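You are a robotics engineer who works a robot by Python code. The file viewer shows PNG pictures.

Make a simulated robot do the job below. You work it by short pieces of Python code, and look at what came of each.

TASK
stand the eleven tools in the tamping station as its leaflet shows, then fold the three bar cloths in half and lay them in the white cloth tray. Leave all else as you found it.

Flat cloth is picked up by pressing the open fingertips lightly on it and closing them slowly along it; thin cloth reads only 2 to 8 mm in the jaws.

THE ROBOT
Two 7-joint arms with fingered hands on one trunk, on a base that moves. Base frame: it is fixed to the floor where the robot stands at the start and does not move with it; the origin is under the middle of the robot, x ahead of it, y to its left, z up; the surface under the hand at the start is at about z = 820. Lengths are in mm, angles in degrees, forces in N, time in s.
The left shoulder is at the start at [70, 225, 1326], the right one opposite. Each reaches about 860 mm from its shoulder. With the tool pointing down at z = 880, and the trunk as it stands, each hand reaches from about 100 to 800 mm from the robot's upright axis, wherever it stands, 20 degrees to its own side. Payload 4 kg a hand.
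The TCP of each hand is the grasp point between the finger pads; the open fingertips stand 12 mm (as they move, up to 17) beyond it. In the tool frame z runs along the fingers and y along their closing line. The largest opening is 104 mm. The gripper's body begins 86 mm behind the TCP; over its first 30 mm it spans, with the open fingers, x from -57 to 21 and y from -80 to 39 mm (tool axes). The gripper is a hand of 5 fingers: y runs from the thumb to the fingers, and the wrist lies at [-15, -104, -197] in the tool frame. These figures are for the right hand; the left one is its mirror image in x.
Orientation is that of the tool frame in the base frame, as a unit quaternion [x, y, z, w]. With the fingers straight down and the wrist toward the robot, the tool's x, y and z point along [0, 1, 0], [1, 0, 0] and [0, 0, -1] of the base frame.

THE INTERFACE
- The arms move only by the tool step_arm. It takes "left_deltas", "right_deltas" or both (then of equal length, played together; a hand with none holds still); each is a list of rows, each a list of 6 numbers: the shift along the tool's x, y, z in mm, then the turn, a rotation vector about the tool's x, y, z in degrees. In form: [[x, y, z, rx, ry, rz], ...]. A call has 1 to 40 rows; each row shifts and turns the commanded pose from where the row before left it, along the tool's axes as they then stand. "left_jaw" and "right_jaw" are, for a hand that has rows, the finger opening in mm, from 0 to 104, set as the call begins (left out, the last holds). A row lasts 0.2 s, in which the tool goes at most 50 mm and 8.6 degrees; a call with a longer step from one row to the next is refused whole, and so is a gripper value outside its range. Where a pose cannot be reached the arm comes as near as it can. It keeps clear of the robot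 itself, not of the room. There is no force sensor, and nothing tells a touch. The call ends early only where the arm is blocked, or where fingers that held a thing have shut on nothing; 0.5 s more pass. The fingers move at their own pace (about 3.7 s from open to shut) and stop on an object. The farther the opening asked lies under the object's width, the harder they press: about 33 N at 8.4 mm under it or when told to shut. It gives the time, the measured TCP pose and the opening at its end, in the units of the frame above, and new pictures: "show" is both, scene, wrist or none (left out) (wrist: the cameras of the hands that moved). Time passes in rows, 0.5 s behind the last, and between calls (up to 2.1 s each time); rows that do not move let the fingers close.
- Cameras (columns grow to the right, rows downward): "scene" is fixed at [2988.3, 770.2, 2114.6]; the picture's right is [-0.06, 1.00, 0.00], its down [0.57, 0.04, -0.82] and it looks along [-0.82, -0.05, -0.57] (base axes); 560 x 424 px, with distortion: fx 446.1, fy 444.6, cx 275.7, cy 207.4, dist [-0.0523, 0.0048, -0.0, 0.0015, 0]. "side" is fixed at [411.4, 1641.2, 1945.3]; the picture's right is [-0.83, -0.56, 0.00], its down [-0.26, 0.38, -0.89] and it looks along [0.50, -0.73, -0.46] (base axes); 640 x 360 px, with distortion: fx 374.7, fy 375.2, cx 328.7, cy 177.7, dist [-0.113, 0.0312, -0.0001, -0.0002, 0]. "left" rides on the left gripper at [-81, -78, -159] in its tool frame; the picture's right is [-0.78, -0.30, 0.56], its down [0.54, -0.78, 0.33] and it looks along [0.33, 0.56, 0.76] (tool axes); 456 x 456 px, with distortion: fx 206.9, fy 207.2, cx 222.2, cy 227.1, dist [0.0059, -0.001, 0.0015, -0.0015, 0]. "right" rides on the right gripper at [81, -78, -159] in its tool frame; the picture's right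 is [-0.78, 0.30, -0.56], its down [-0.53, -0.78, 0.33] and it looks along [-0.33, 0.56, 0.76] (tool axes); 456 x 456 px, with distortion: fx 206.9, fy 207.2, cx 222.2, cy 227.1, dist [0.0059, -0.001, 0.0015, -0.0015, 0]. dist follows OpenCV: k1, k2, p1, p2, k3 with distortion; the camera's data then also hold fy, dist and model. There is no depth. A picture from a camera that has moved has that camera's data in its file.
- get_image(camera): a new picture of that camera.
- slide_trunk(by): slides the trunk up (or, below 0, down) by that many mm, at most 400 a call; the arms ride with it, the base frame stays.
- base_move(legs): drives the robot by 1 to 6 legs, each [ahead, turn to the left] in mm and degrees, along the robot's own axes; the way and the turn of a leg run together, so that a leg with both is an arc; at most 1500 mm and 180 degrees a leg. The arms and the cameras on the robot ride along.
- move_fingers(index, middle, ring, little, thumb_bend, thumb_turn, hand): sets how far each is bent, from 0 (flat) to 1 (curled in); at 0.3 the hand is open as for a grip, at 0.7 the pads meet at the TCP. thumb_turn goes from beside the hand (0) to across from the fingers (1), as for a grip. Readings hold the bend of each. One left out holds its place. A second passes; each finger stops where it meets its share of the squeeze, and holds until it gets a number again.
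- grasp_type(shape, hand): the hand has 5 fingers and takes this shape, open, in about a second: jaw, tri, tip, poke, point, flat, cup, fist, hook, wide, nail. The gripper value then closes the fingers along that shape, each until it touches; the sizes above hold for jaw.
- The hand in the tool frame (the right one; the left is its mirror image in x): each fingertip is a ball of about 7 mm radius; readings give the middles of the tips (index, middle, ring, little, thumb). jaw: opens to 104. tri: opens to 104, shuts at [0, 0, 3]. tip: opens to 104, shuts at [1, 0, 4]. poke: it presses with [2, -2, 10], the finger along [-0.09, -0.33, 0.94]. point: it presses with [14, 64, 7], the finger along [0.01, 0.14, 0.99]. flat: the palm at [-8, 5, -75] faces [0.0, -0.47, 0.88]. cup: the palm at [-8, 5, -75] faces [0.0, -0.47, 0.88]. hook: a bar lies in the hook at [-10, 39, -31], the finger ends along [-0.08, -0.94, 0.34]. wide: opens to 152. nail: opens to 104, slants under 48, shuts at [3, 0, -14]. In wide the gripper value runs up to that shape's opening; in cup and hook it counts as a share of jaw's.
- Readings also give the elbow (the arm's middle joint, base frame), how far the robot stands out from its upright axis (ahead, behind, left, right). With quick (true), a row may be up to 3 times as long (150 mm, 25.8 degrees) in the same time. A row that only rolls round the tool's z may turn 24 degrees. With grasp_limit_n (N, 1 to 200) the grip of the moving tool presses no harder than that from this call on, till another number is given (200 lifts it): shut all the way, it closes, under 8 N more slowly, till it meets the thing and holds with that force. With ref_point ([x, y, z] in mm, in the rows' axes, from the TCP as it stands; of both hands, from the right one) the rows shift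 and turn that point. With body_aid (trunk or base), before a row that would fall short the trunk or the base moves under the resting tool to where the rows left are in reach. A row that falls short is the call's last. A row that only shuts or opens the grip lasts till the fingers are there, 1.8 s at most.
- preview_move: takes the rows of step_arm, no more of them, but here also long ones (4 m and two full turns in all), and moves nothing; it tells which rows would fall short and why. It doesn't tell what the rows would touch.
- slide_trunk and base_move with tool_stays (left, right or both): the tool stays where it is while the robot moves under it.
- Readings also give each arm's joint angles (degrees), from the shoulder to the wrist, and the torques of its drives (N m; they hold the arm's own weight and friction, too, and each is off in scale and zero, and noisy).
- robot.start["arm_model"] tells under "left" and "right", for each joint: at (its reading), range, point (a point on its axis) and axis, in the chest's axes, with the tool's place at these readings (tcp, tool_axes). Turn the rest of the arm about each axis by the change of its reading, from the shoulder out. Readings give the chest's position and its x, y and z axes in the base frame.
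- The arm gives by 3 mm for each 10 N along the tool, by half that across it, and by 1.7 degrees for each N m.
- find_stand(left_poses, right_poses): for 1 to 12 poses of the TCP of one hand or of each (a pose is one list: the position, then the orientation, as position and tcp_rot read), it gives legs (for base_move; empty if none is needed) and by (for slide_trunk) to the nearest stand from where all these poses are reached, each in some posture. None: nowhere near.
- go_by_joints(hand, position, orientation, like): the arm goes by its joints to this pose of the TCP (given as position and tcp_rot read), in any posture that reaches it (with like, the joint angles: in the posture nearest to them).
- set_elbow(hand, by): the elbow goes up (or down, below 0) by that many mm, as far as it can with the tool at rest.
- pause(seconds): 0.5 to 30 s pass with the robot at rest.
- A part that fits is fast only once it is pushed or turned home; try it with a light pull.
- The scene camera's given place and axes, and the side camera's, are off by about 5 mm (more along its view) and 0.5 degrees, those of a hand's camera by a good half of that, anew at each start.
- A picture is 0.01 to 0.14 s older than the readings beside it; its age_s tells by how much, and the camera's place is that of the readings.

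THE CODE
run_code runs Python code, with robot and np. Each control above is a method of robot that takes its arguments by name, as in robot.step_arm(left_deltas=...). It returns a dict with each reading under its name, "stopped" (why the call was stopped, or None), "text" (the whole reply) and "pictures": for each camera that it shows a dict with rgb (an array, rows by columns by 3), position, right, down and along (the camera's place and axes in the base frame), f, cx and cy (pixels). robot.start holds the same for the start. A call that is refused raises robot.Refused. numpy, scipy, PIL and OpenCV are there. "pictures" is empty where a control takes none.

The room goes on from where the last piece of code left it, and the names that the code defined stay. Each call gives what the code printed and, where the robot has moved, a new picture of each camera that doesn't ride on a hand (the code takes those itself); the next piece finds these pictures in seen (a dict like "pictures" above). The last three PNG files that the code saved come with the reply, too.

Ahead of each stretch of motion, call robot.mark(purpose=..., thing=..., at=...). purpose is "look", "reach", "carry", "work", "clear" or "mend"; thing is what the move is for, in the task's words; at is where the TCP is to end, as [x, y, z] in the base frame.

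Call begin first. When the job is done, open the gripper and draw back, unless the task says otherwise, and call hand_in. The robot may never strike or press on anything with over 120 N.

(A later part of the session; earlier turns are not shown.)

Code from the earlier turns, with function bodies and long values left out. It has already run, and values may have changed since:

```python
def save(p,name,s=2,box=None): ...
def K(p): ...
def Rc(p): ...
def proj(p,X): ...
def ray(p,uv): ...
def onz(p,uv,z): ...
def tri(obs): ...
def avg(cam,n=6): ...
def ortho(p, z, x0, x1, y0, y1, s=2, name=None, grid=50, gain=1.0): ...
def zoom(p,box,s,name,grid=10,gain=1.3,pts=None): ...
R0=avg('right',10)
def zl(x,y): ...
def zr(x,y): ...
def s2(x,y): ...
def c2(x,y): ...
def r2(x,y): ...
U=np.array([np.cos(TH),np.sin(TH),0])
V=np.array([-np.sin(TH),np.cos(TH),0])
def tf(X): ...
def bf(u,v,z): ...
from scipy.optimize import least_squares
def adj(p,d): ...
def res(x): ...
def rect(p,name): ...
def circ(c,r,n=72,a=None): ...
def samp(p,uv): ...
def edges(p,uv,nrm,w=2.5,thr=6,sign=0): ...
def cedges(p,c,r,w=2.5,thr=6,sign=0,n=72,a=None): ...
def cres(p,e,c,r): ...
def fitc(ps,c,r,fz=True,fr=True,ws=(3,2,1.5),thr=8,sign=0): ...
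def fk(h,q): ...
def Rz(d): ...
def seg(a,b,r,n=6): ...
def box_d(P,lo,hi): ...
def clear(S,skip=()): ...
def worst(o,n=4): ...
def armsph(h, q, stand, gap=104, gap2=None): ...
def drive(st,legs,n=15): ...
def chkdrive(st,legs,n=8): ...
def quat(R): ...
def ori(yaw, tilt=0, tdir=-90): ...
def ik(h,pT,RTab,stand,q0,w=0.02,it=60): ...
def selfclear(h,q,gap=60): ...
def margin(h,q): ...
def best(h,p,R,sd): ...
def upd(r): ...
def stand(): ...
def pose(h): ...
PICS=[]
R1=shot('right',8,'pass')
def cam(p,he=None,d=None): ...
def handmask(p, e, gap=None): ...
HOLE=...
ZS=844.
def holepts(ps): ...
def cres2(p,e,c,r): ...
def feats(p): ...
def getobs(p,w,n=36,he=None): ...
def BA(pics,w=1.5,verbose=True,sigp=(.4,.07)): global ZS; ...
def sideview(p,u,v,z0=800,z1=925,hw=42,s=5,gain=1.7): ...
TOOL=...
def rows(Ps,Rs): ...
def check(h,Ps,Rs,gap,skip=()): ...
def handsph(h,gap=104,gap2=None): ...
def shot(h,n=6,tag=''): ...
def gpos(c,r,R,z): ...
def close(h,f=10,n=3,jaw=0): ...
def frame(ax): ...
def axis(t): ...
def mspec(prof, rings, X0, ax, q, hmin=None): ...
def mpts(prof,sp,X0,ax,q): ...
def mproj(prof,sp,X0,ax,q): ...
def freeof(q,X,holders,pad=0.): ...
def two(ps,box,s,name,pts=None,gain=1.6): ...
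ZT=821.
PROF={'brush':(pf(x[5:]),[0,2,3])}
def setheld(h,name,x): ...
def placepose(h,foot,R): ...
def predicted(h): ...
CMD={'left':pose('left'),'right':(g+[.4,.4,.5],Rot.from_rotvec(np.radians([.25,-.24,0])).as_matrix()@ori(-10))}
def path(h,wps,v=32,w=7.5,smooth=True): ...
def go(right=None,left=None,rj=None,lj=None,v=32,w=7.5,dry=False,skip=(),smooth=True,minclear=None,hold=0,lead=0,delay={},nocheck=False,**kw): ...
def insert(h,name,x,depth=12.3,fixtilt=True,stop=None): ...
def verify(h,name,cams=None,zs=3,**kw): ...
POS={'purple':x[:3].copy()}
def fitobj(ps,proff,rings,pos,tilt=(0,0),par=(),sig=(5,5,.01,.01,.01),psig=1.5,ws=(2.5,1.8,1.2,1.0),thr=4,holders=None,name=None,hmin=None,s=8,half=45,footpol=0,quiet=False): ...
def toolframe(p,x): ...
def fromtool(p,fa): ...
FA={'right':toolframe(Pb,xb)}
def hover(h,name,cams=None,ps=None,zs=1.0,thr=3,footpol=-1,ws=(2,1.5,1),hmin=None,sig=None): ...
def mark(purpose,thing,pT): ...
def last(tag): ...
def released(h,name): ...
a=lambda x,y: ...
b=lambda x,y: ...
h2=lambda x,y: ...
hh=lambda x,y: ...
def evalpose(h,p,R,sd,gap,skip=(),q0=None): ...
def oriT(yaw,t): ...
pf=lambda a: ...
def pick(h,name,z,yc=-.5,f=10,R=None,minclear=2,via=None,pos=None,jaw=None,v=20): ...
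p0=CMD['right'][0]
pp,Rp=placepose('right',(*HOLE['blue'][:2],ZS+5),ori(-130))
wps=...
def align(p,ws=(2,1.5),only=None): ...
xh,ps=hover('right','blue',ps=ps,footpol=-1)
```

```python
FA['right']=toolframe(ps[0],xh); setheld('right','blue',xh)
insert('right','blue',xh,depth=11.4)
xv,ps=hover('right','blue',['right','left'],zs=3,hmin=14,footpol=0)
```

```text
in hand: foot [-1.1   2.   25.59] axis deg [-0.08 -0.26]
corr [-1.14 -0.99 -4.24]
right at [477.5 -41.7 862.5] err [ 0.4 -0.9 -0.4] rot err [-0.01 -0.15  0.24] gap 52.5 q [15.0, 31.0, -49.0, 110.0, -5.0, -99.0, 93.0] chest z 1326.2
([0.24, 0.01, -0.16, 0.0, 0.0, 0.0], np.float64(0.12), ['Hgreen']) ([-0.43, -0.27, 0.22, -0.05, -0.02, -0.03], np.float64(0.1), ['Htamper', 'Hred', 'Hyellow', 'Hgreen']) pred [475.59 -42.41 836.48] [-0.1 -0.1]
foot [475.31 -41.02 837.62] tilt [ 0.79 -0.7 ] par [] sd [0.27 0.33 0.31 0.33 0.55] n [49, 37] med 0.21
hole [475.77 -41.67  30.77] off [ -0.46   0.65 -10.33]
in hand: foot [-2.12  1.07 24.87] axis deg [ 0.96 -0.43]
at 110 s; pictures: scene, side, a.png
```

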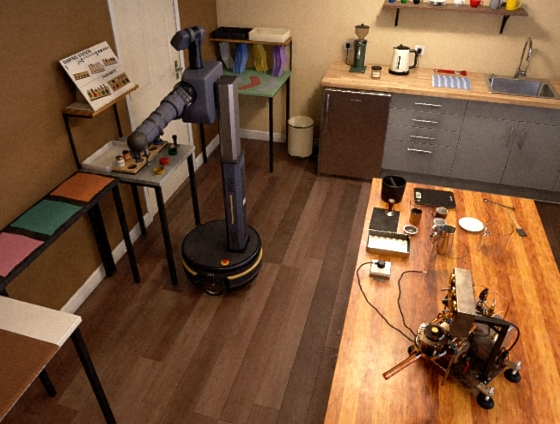

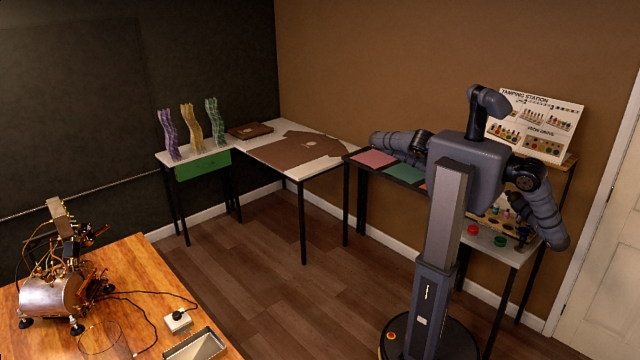

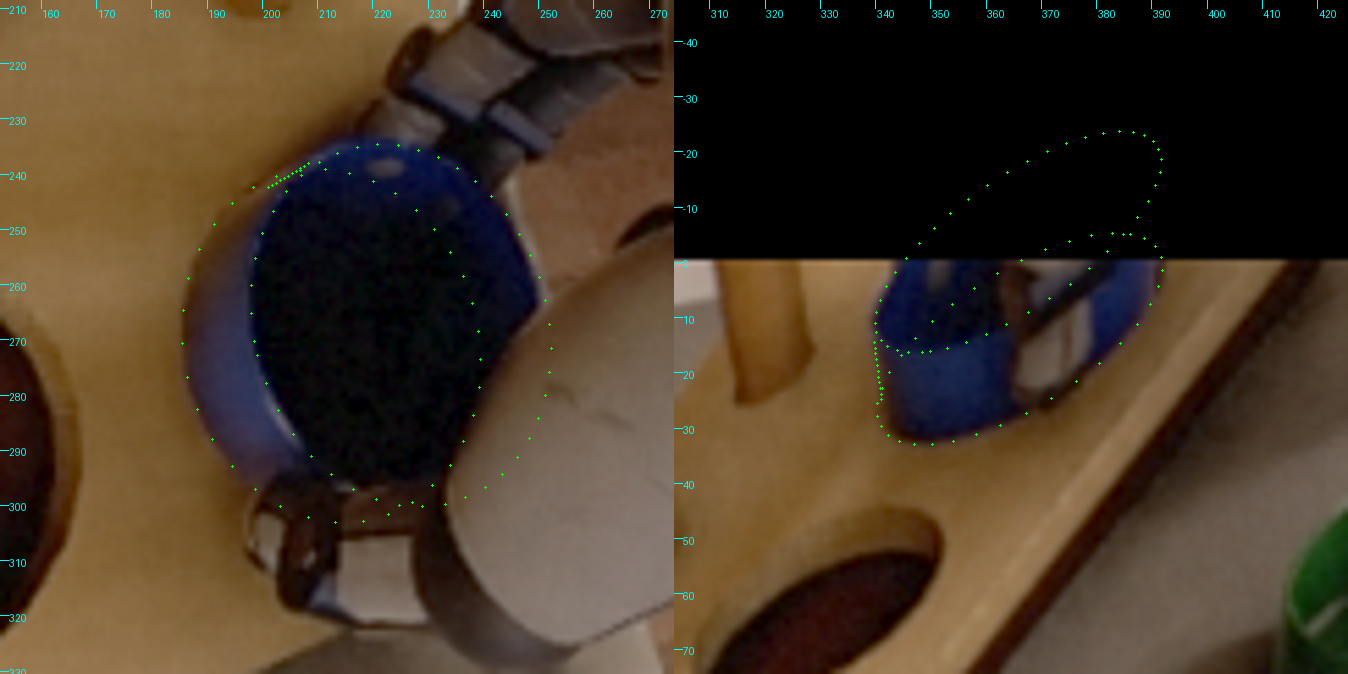

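```python
released('right','blue')
for yaw in(-125,-135,-145):
    print(yaw,evalpose('right',(555.7,-41.5,861),ori(yaw),stand(),70,('green','station'))[0::2], evalpose('right',(535.6,92,845),ori(yaw),stand(),78,('green','table'))[0::2])
p,R=CMD['right']; Rn=ori(-122)
wr=[(p+[0,0,16],None,12),(p+[4,8,42],None,22),((528,70,900),Rn),((535.6,92,878),Rn,22)]
mark('reach','green',wr[-1][0])
go(right=wr,rj=76,lead=2,minclear=1,skip=('blue',))
P1=shot('right',tag='pre'); print(align(P1))
Ppre=[p for p in PICS if p['tag']=='pre']
pf=lambda a:[(0,a[0]),(a[1]-1.6,a[0]),(a[1],a[2])]
x=fitobj([R0,Ppre[0],Ppre[1],P1],pf,[0,2],(535.6,92,ZT),par=(30,26,29.2),sig=(3,3,.3,.01,.01),name='a.png',half=50,thr=3,psig=1,ws=(2.5,1.5,1.2,1))
zoom(P1,(0,0,456,456),2.4,'b.png',grid=20,gain=1.7)
```

```text
-125 (array([  19.38635415,   20.72760361,  -55.72649971,  104.63872974,
         -9.57574745, -101.09643267,   91.6356019 ]), [('purple', -2), ('blue', 18), ('table', 29)]) (array([   3.8305689 ,   27.50085281,  -63.27297545,  120.01111627,
        -20.98883078, -105.73437414,  100.37318758]), [('tamper', 18), ('station', 33), ('blue', 52)])
-135 (array([  19.3467823 ,   16.79391829,  -53.76472648,  101.4685441 ,
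        -11.48442585, -106.67210501,   97.28967494]), [('purple', 6), ('blue', 11), ('table', 29)]) (array([   3.60899148,   23.61600716,  -61.20002916,  117.58461995,
        -21.29626826, -111.48022187,  105.82609427]), [('tamper', 17), ('station', 37), ('blue', 54)])
-145 (array([  19.5016179 ,   12.97201555,  -51.44918457,   97.92998925,
        -13.02358443, -111.62155668,  102.95498195]), [('blue', 4), ('purple', 14), ('table', 29)]) (array([   0.36012812,   17.97833461,  -55.25060608,  114.97474093,
        -25.05184527, -115.        ,  107.546498  ]), [('tamper', 12), ('station', 42), ('blue', 57)])
right rows 12 margin 4 ikerr 0.1 q [6.0, 29.0, -64.0, 126.0, -19.0, -110.0, 97.0] [('station', 3, 0), ('brush', 13, 2), ('green', 24, 12), ('table', 30, 0), ('tamper', 31, 11)]
right at [535.9  91.8 877. ] err [ 0.3 -0.2 -1. ] rot err [-0.25 -0.07  0.29] gap 76.9 q [6.0, 29.0, -65.0, 126.0, -20.0, -110.0, 97.0] chest z 1325.6
([0.35, 0.23, 0.17, 0.06, 0.04, -0.08], np.float64(0.15), ['Hyellow', 'Hgreen', 'Cred', 'Cgreen', 'Ctamperb'])
foot [535.89  92.11 820.62] tilt [-0. -0.] par [28.92 26.51 28.84] sd [0.05 0.06 0.21 0.01 0.01] n [134, 111, 134, 121] med 0.21
at 114 s; pictures: scene, side, a.png, b.png
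```

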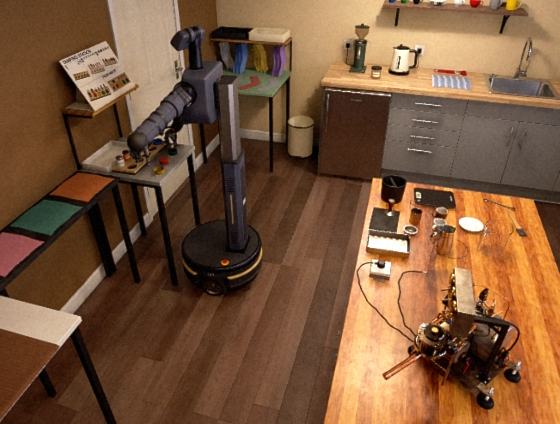

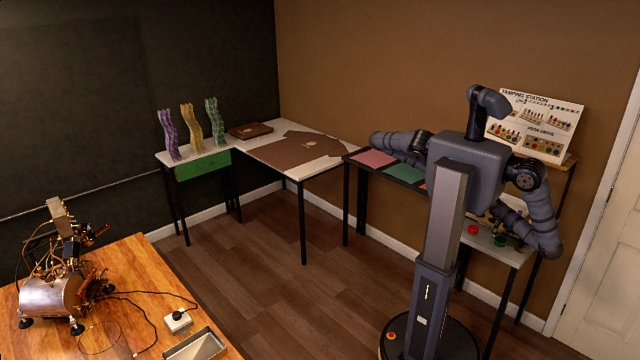

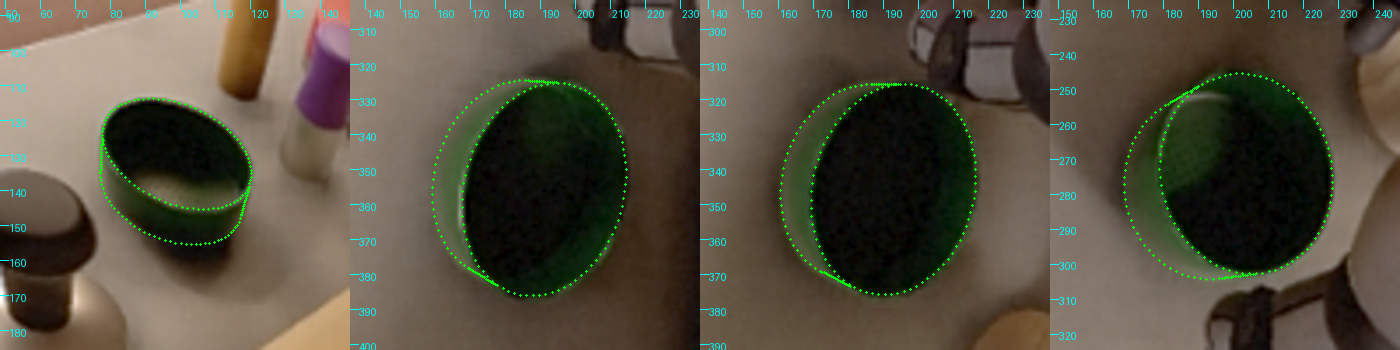

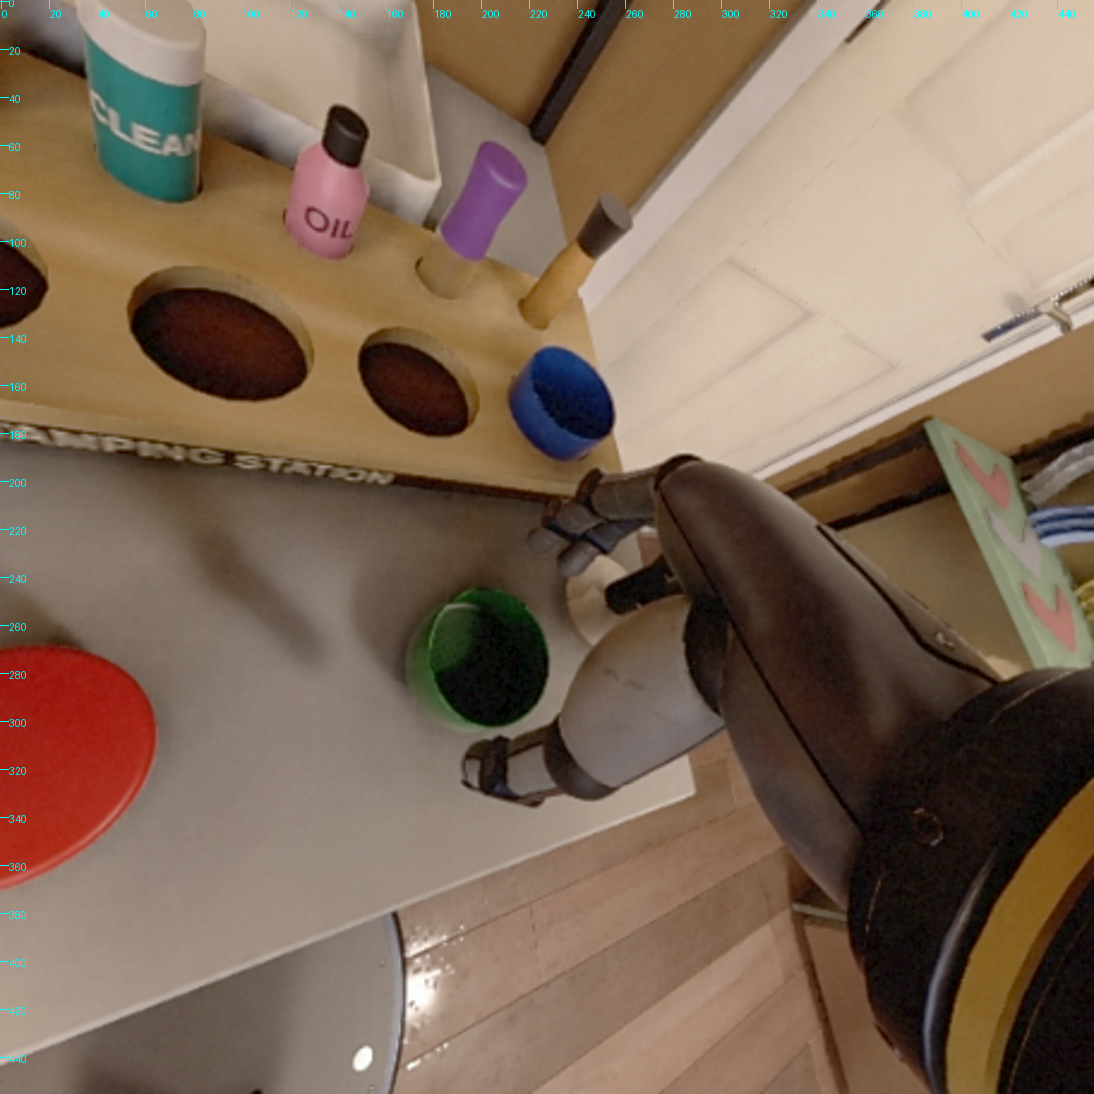

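```python
PROF['green']=([(0,29.4),(25,29.4),(26.2,28.9)],[0,2]); POS['green']=np.array([535.8,92.1,821.])
xb=pick('right','green',845.5,yc=1.2,v=12)
pp,Rp=placepose('right',(*HOLE['green'][:2],ZS+5),ori(-139))
p0=CMD['right'][0]
wps=[(p0+[0,0,22],None,14),(p0+[4,-35,45],ori(-124),25),(pp+[0,15,14],Rp,25),(pp,Rp,10)]
go(right=wps,dry=True)
```

```text
right rows 5 margin 5 ikerr 0.0 q [5.0, 29.0, -65.0, 121.0, -20.0, -105.0, 100.0] [('table', 13, 5), ('tamper', 18, 4), ('station', 33, 5), ('blue', 54, 5), ('red', 81, 5)]
right at [536.8  92.7 844.2] err [ 0.6 -0.5 -1.3] rot err [-0.13 -0.09  0.29] gap 76.9 q [5.0, 29.0, -65.0, 121.0, -21.0, -104.0, 100.0] chest z 1325.6
([0.62, 0.19, 0.19, 0.04, 0.04, -0.1], np.float64(0.12), ['Hyellow', 'Hgreen', 'Cred', 'Cgreen'])
gap 51.5 [[9.7, 30.4, 3.8], [-8.3, 31.4, 3.8], [-25.2, -7.2, -61.0], [-36.2, -6.8, -68.0], [-0.2, -37.4, 2.8]] t 116.8 [536.4  92.5 844.3]
foot [536.15  91.56 821.23] tilt [0. 0.] par [] sd [0.16 0.1  0.24 0.01 0.01] n [102] med 0.27
foot [536.12  94.43 821.36] tilt [ 1.18 -0.73] par [] sd [0.22 0.23 0.27 0.28 0.48] n [85] med 0.17
in hand: foot [-1.29 -1.53 22.94] axis deg [1.54 0.06]
right rows 13 margin 2 ikerr 0.0 q [19.0, 15.0, -51.0, 103.0, -13.0, -110.0, 98.0] [('held-station', 5, 13), ('purple', 11, 13), ('table', 13, 0), ('blue', 13, 12), ('station', 16, 13)]
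at 117 s; pictures: scene, side, a.png
```

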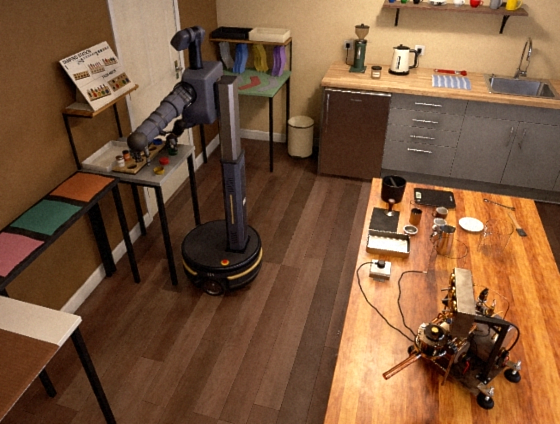

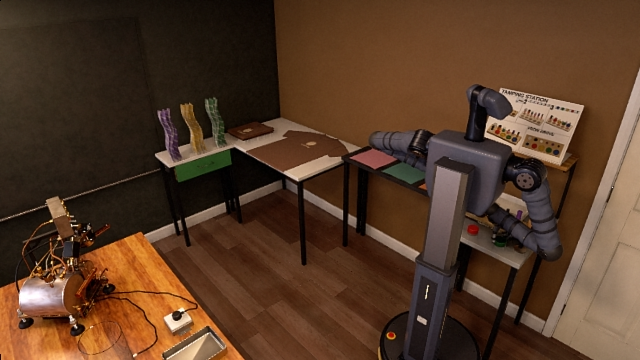

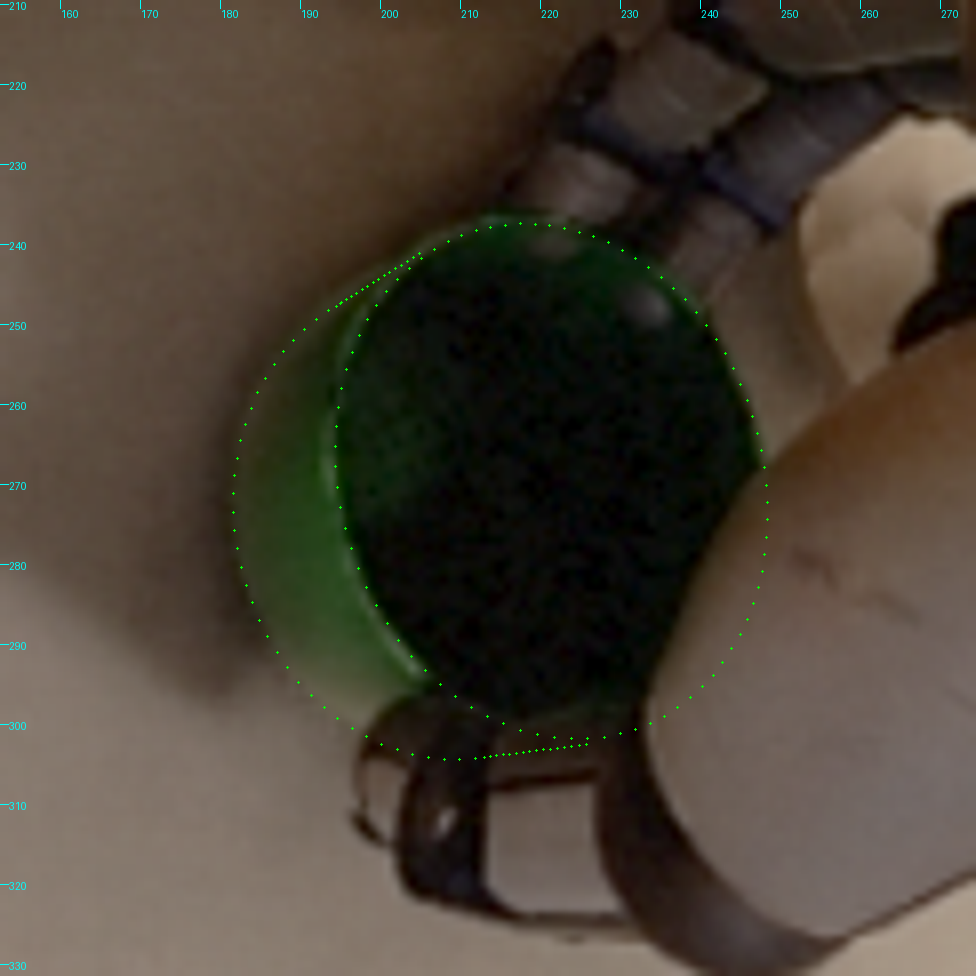

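```python
_mspec=mspec
def mspec(prof,rings,X0,ax,q,hmin=None):
    idx=[r if np.isscalar(r) else r[0] for r in rings]; sp=_mspec(prof,idx,X0,ax,q,hmin); keep=np.ones(len(sp),bool)
    e1,e2=frame(ax); C=q['position']-X0; a0=np.arctan2(C@e2,C@e1)
    for r in rings:
        if not np.isscalar(r):
            k=(sp[:,0]==1)&(sp[:,1]==r[0]); c=np.cos(sp[:,2]-a0); keep&=~k|((c>.35) if r[1]=='near' else (c<-.1))
    return sp[keep]
CUPR=[0,(1,'far'),(2,'near')]
pf=lambda a:[(0,a[0]),(a[1],a[2]),(a[1]+.02,a[3])]
x=fitobj([R0,Ppre[0],Ppre[1],Ppre[2],P1,last('open')],pf,CUPR,(535.8,92,ZT),par=(29.9,26,29.9,28.7),sig=(3,3,.2,.01,.01),name='b.png',half=50,thr=3,psig=.5,ws=(1.5,1.2,1))
PROF['green']=(pf(x[5:]),CUPR)
Pb=last('closed'); xb=fitobj([Pb],*PROF['green'],xb[:3],sig=(3,3,.3,.3,.3),ws=(2,1.5,1),thr=3); FA['right']=toolframe(Pb,xb); setheld('right','green',xb)
pp,Rp=placepose('right',(*HOLE['green'][:2],ZS+5),ori(-138))
wps=[(p0+[0,0,22],None,14),(p0+[4,-35,45],ori(-122),25),(pp+[0,15,14],Rp,25),(pp,Rp,10)]
mark('carry','green',pp)
go(right=wps,minclear=3)
xh,ps=hover('right','green',['right','left'],footpol=-1,sig=(2,2,.6,.7,.7))
```

```text
foot [535.7   91.96 820.83] tilt [ 0. -0.] par [29.18 26.2  28.89 28.98] sd [0.05 0.05 0.15 0.01 0.01] n [120, 113, 128, 122, 117, 91] med 0.22
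foot [536.69  94.13 821.4 ] tilt [ 0.18 -0.03] par [] sd [0.19 0.16 0.27 0.21 0.25] n [82] med 0.18
in hand: foot [-0.64 -1.58 22.9 ] axis deg [ 0.32 -0.01]
right rows 13 margin 2 ikerr 0.0 q [19.0, 15.0, -52.0, 103.0, -12.0, -110.0, 97.0] [('held-station', 5, 13), ('purple', 9, 13), ('table', 13, 0), ('blue', 14, 12), ('station', 16, 13)]
right at [555.5 -43.5 874.6] err [ 0.6 -0.6 -1.3] rot err [-0.09 -0.04  0.19] gap 51.2 q [19.0, 15.0, -52.0, 103.0, -13.0, -110.0, 97.0] chest z 1325.2
([0.06, 0.04, 0.09, -0.0, -0.0, 0.0], np.float64(0.12), ['Hyellow']) ([-0.42, -0.29, 0.19, -0.04, -0.02, -0.02], np.float64(0.1), ['Htamper', 'Hred', 'Hyellow']) pred [555.82 -42.17 851.6 ] [-0.1  0.1]
foot [555.91 -44.1  851.27] tilt [-0.08  1.21] par [] sd [0.19 0.14 0.18 0.21 0.3 ] n [95, 112] med 0.24
hole [555.73 -41.46  30.76] off [ 0.18 -2.65  3.32]
in hand: foot [ 0.56  0.14 23.34] axis deg [-0.54 -0.73]
at 120 s; pictures: scene, side, b.png, a.png
```

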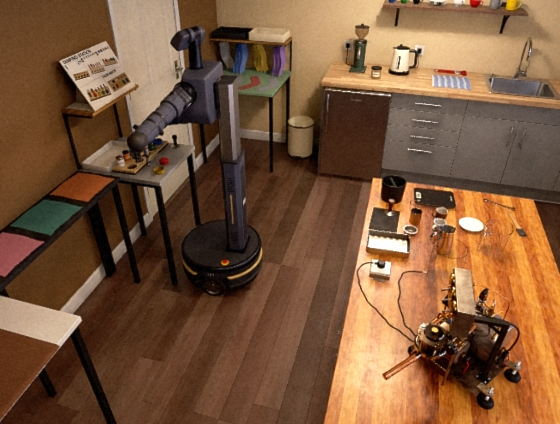

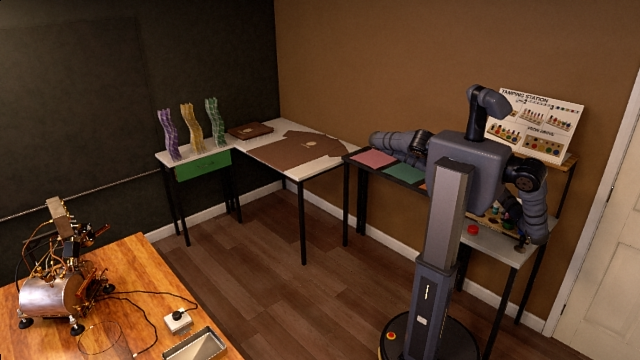

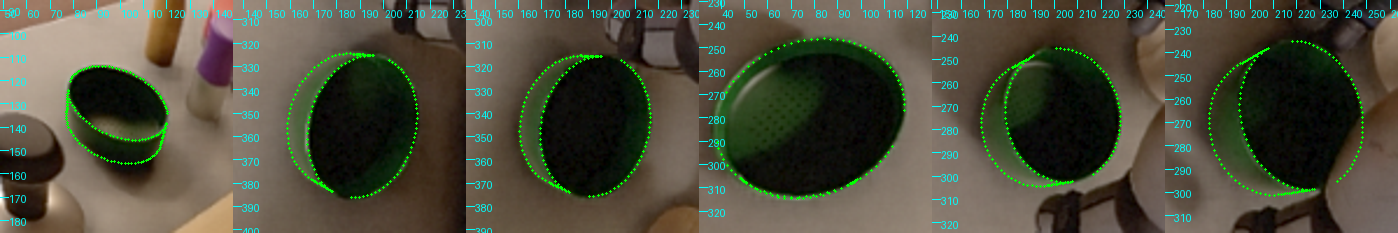

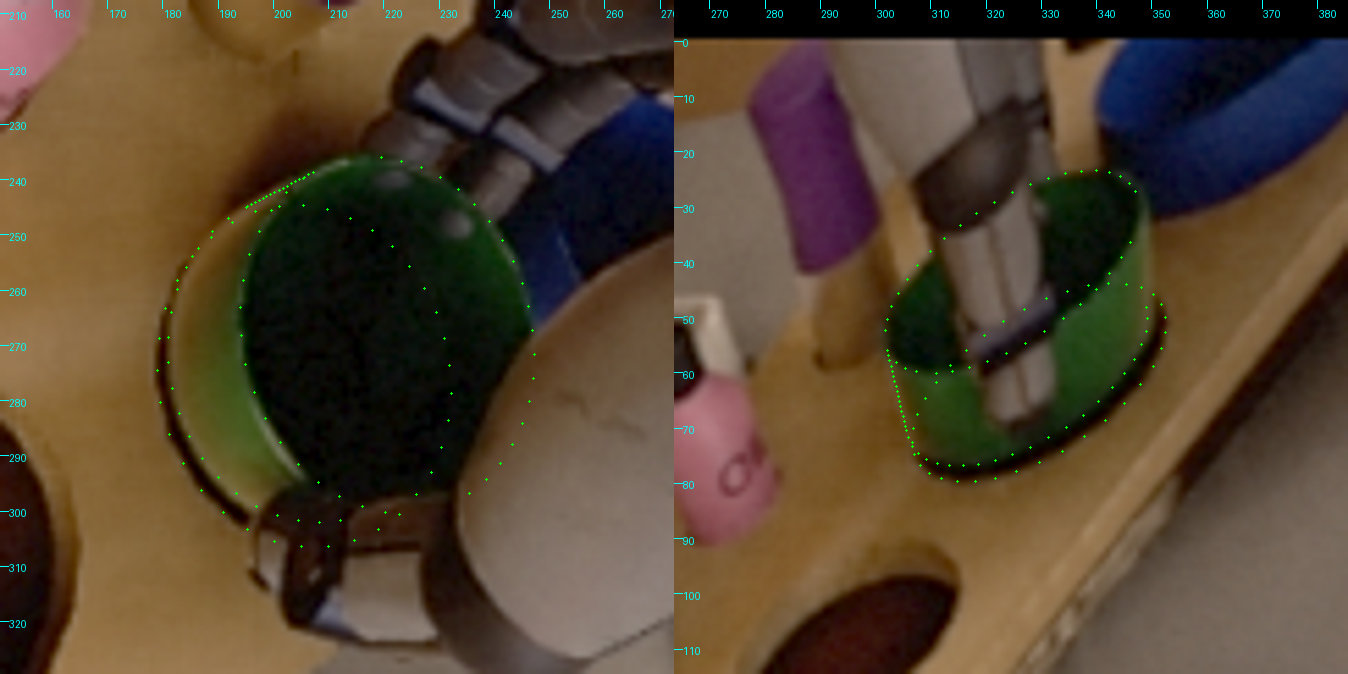

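```python
pf=lambda a:[(0,a[0]),(26.2,a[0]),(26.22,a[1])]
for sg in((2,2,.6,.3,.3),(2,2,.6,1,1)):
    x=fitobj(ps,pf,[0,(2,'near'),(2,'far')][:1]+[2],xh[:3],par=(29.9,29),sig=sg,psig=1,ws=(1.5,1.2,1),holders=ps,footpol=-1,thr=3,name='a.png',half=45)
for p in ps:
    q=cam(p); a0=np.arctan2((q['position']-bf(*x[:3]))@V,(q['position']-bf(*x[:3]))@U); a=a0+np.linspace(-1.3,1.3,27)
    e,m=cedges(q,bf(*HOLE['green'][:2],ZS),HOLE['green'][2],1.5,5,1,a=a); print(np.round(np.linalg.norm((tf(onz(q,e,ZS))-[*HOLE['green'][:2],ZS])[:,:2],axis=1),1))
```

```text
foot [555.69 -43.37 851.33] tilt [-0.16  0.14] par [29.83 29.32] sd [0.14 0.11 0.17 0.21 0.21] n [99, 124] med 0.23
foot [555.77 -43.4  851.37] tilt [-0.37  0.37] par [29.83 29.35] sd [0.15 0.12 0.17 0.31 0.28] n [99, 125] med 0.23
[31.7 31.4 31.1 31.  31.  31.1 31.1 31.2 30.7 30.7 31.2 30.7 30.6 31.
 30.7 30.7 31.  31.1 29.8 30.1]
[30.9 30.6 30.8 30.9 30.9 30.7 31.1 30.8 30.8 30.9 30.8 30.7 30.5 30.6
 30.8 31.  30.5 31.1 31.4 30.5 30.4 31.  31.1 30.7 30.9 31.  30.8]
at 120 s; pictures: a.png
```

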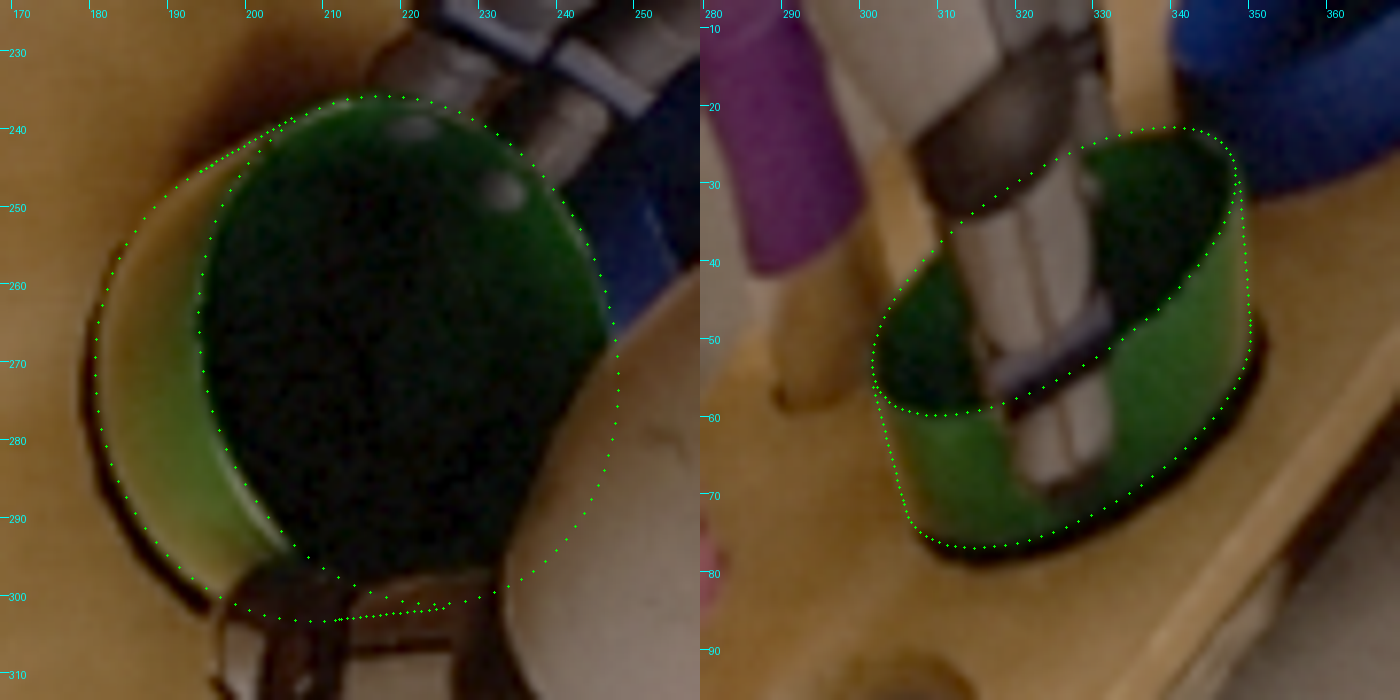

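```python
PROF['green']=(pf(x[5:]),[0,2]); xh=x[:5].copy(); xh[3:5]=[-.15,.15]
FA['right']=toolframe(ps[0],xh); setheld('right','green',xh)
insert('right','green',xh,depth=11.2)
xv,ps=hover('right','green',['right','left'],zs=3,hmin=14,footpol=0)
```

```text
in hand: foot [-0.05 -0.23 23.23] axis deg [0.2  0.04]
corr [-0.04  1.94 -3.41]
right at [555.6 -41.3 860.3] err [ 0.6 -0.3 -0.9] rot err [-0.28 -0.3   0.29] gap 50.8 q [18.0, 15.0, -52.0, 101.0, -13.0, -108.0, 98.0] chest z 1325.2
([0.01, 0.01, -0.23, 0.0, 0.01, 0.0], np.float64(0.16), ['Hyellow']) ([-0.47, -0.27, 0.14, -0.04, -0.02, -0.02], np.float64(0.11), ['Htamper', 'Hred', 'Hyellow']) pred [555.8  -41.3  836.75] [-0.2  0.2]
foot [556.88 -41.02 837.08] tilt [-1.66  0.34] par [] sd [0.23 0.19 0.21 0.25 0.34] n [59, 70] med 0.17
hole [555.73 -41.46  30.76] off [  1.14   0.43 -10.87]
in hand: foot [ 0.47 -1.14 23.23] axis deg [-0.86  0.97]
at 122 s; pictures: scene, side, a.png
```

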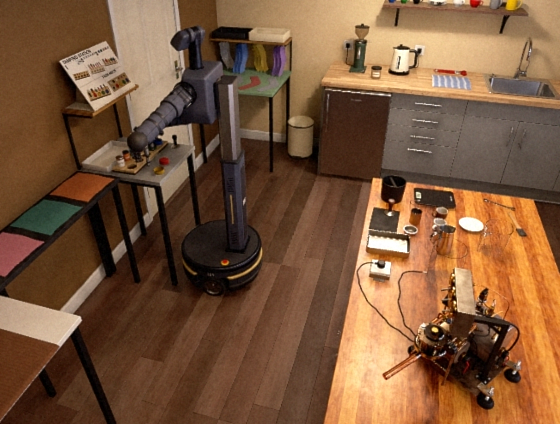

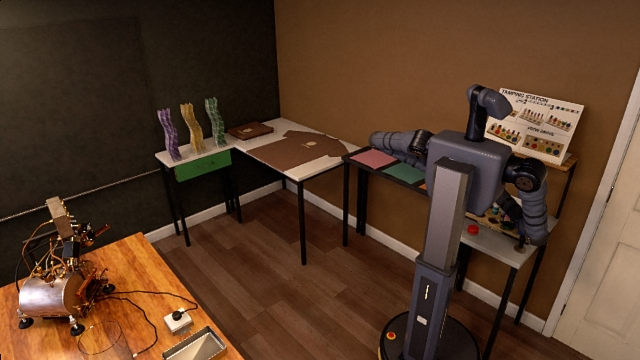

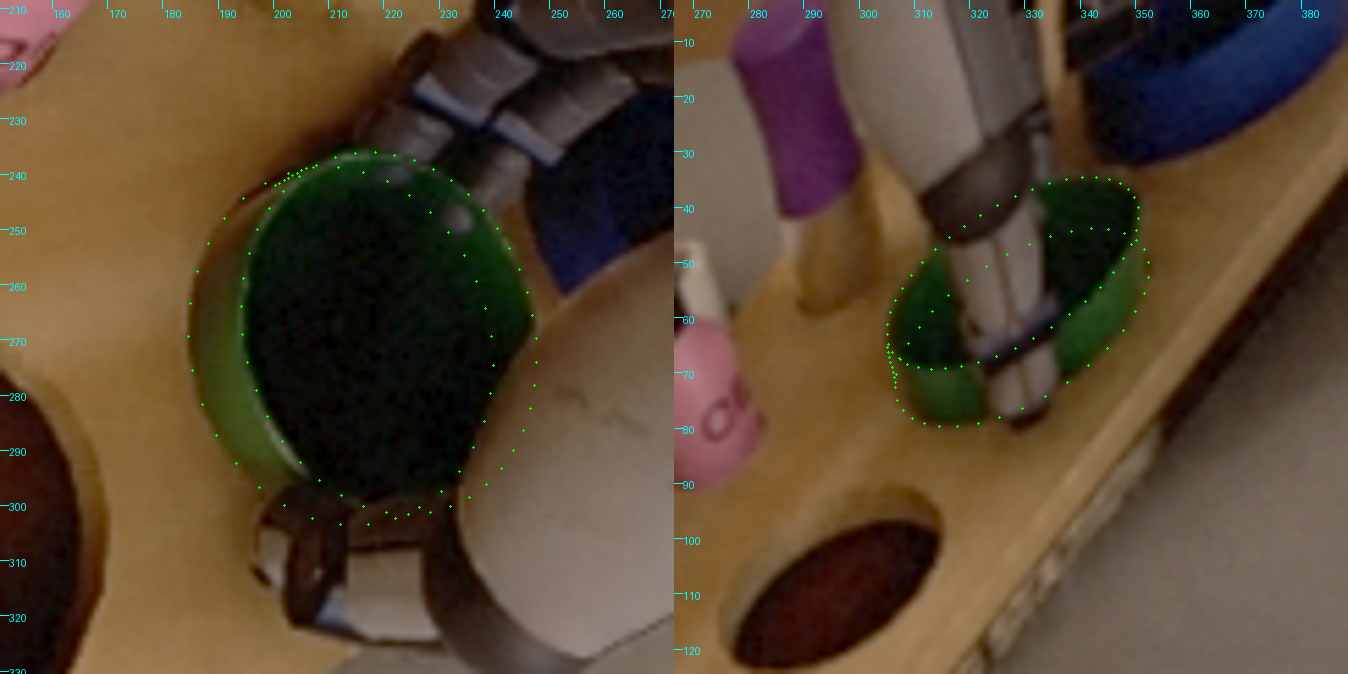

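```python
released('right','green')
def ev(h,p,R,g,skip):
    q,e,w=evalpose(h,p,R,stand(),g,skip); return (np.round(q).tolist(),round(e),round(margin(h,q)),w)
for yaw in(-30,-45,-60,-115,-130,-140,-150,-165,-180):
    print('Y',yaw,ev('left',(635.7,-41.2,860),ori(yaw),68,('yellow','station')))
TOOLb=dict(TOOL); TOOL['yellow']=[635.7,-41.2,858,30]
for yaw in(-30,-45,-60,-115,-130,-140,-150,-165,-180):
    print('R',yaw,ev('left',(715.5,-41,864),ori(yaw),66,('red','station')))
TOOL['red']=[715.5,-41,871,28]
for yaw in(-30,-45,-60,-90):
    print('T',yaw,ev('right',(795.5,-41,897),ori(yaw),50,('tamper','station')))
TOOL.update(TOOLb)
```

```text
Y -30 ([37.0, -7.0, -73.0, 73.0, 1.0, -111.0, 119.0], 0, 4, [('green', 10), ('teal', 10), ('table', 28)])
Y -45 ([38.0, -2.0, -78.0, 80.0, 2.0, -106.0, 110.0], 0, 9, [('teal', -1), ('green', 20), ('table', 28)])
Y -60 ([39.0, 4.0, -81.0, 87.0, 3.0, -98.0, 101.0], 0, 17, [('teal', -5), ('table', 28), ('pink', 31)])
Y -115 ([50.0, 20.0, -91.0, 97.0, 17.0, -60.0, 62.0], 0, 43, [('teal', 2), ('pink', 3), ('green', 26)])
Y -130 ([54.0, 22.0, -95.0, 96.0, 27.0, -48.0, 48.0], 0, 45, [('pink', 1), ('teal', 2), ('green', 15)])
Y -140 ([59.0, 22.0, -99.0, 94.0, 36.0, -40.0, 36.0], 0, 45, [('pink', 5), ('teal', 6), ('green', 8)])
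Y -150 ([64.0, 22.0, -105.0, 91.0, 49.0, -32.0, 23.0], 0, 42, [('green', 3), ('teal', 8), ('pink', 12)])
Y -165 ([74.0, 17.0, -118.0, 86.0, 80.0, -21.0, -8.0], 0, 29, [('green', -1), ('pink', 9), ('teal', 12)])
Y -180 ([72.0, 16.0, -114.0, 80.0, 108.0, -29.0, -48.0], 0, 33, [('green', 0), ('pink', 10), ('teal', 16)])
R -30 ([37.0, 7.0, -73.0, 87.0, 5.0, -112.0, 118.0], 0, 3, [('yellow', 11), ('orange', 16), ('white', 20)])
R -45 ([38.0, 12.0, -77.0, 93.0, 5.0, -105.0, 109.0], 0, 10, [('orange', 2), ('yellow', 20), ('white', 21)])
R -60 ([40.0, 17.0, -81.0, 98.0, 6.0, -96.0, 100.0], 0, 19, [('orange', -7), ('white', 21), ('yellow', 30)])
R -115 ([51.0, 33.0, -92.0, 104.0, 19.0, -54.0, 60.0], 0, 40, [('orange', 2), ('teal', 7), ('yellow', 26)])
R -130 ([56.0, 34.0, -96.0, 102.0, 30.0, -42.0, 44.0], 0, 42, [('orange', 2), ('teal', 8), ('yellow', 15)])
R -140 ([61.0, 34.0, -102.0, 99.0, 41.0, -34.0, 31.0], 0, 45, [('orange', 2), ('teal', 7), ('yellow', 9)])
R -150 ([68.0, 33.0, -109.0, 96.0, 55.0, -26.0, 15.0], 0, 38, [('orange', 2), ('yellow', 5), ('teal', 11)])
R -165 ([78.0, 28.0, -123.0, 91.0, 96.0, -17.0, -26.0], 0, 24, [('yellow', 1), ('orange', 2), ('teal', 15)])
R -180 ([73.0, 28.0, -113.0, 84.0, 113.0, -31.0, -59.0], 0, 34, [('yellow', 3), ('orange', 7), ('teal', 12)])
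T -30 ([48.0, 12.0, -79.0, 89.0, 36.0, -55.0, 22.0], 0, 35, [('white', 22), ('red', 27), ('orange', 47)])
T -45 ([42.0, 9.0, -75.0, 91.0, 21.0, -64.0, 38.0], 0, 32, [('white', 13), ('red', 32), ('orange', 43)])
T -60 ([38.0, 5.0, -72.0, 91.0, 10.0, -73.0, 51.0], 0, 28, [('white', 7), ('red', 39), ('orange', 43)])
T -90 ([34.0, -4.0, -69.0, 85.0, -6.0, -90.0, 74.0], 0, 19, [('white', 6), ('orange', 38), ('red', 47)])
at 122 s; pictures: none, as the robot has not moved
```

```python
p,R=CMD['right']
wr=[(p+[0,0,14],None,12),(p+[6,22,38],ori(-128),22),((500,35,930),ori(-90)),((443.7,65.5,932),ori(-58))]
wl=[((785,116,895),ori(-85)),((772.6,122.6,872),ori(-80),20)]
mark('reach','yellow',wl[-1][0])
go(right=wr,left=wl,rj=66,lj=78,lead=2,delay={'left':4},minclear=0,skip=('green',))
P1=shot('left',tag='pre'); Pr=shot('right',tag='wait'); print(align(P1),align(Pr))
Ppre=[p for p in PICS if p['tag']=='pre']
pf=lambda a:[(0,a[0]),(a[1],a[0]),(a[1]+.02,a[2])]
x=fitobj([R1,Ppre[1],Ppre[3],Ppre[4],P1],pf,[0,2],(772.6,122.6,ZT),par=(29.9,21,29.4),sig=(3,3,.2,.01,.01),name='a.png',half=45,thr=3,psig=.7,ws=(2,1.5,1.2,1))
zoom(P1,(130,170,330,370),5,'b.png',grid=20,gain=1.4);zoom(Pr,(0,0,456,456),2.4,'c.png',grid=20,gain=1.7)
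```

```text
right rows 17 margin 4 ikerr 0.0 q [12.0, 76.0, -58.0, 138.0, 15.0, -46.0, 53.0] [('station', 2, 0), ('blue', 8, 0), ('purple', 9, 2), ('tamper', 21, 14), ('table', 29, 0)]
left rows 8 margin 7 ikerr 0.0 q [29.0, 40.0, -92.0, 130.0, -9.0, -93.0, 95.0] [('yellow', 24, 8), ('table', 39, 8), ('station', 66, 8), ('red', 66, 8), ('leg2', 88, 8)]
right at [444.4  64.9 930.3] err [ 0.7 -0.6 -1.7] rot err [-0.11 -0.04 -0.21] gap 64.4 q [12.0, 76.0, -58.0, 137.0, 15.0, -46.0, 53.0] chest z 1325.2
left at [772.4 123.3 871.9] err [-0.2  0.7 -0.1] rot err [-0.13  0.09  0.04] gap 78.5 q [28.0, 40.0, -92.0, 130.0, -10.0, -93.0, 95.0] chest z 1325.2
([-0.51, -0.11, 0.15, -0.03, 0.04, 0.02], np.float64(0.11), ['Htamper', 'Hred', 'Hyellow', 'Cyellow', 'Cred']) ([-0.19, 0.31, 0.34, 0.09, 0.02, -0.06], np.float64(0.11), ['Htamper', 'Hred', 'Hyellow', 'Cyellow', 'Cred', 'Ctamperb'])
foot [772.44 122.69 820.94] tilt [0. 0.] par [29.25 21.07 29.29] sd [0.05 0.04 0.15 0.01 0.01] n [142, 137, 134, 82, 140] med 0.18
at 127 s; pictures: scene, side, a.png, b.png, c.png
```

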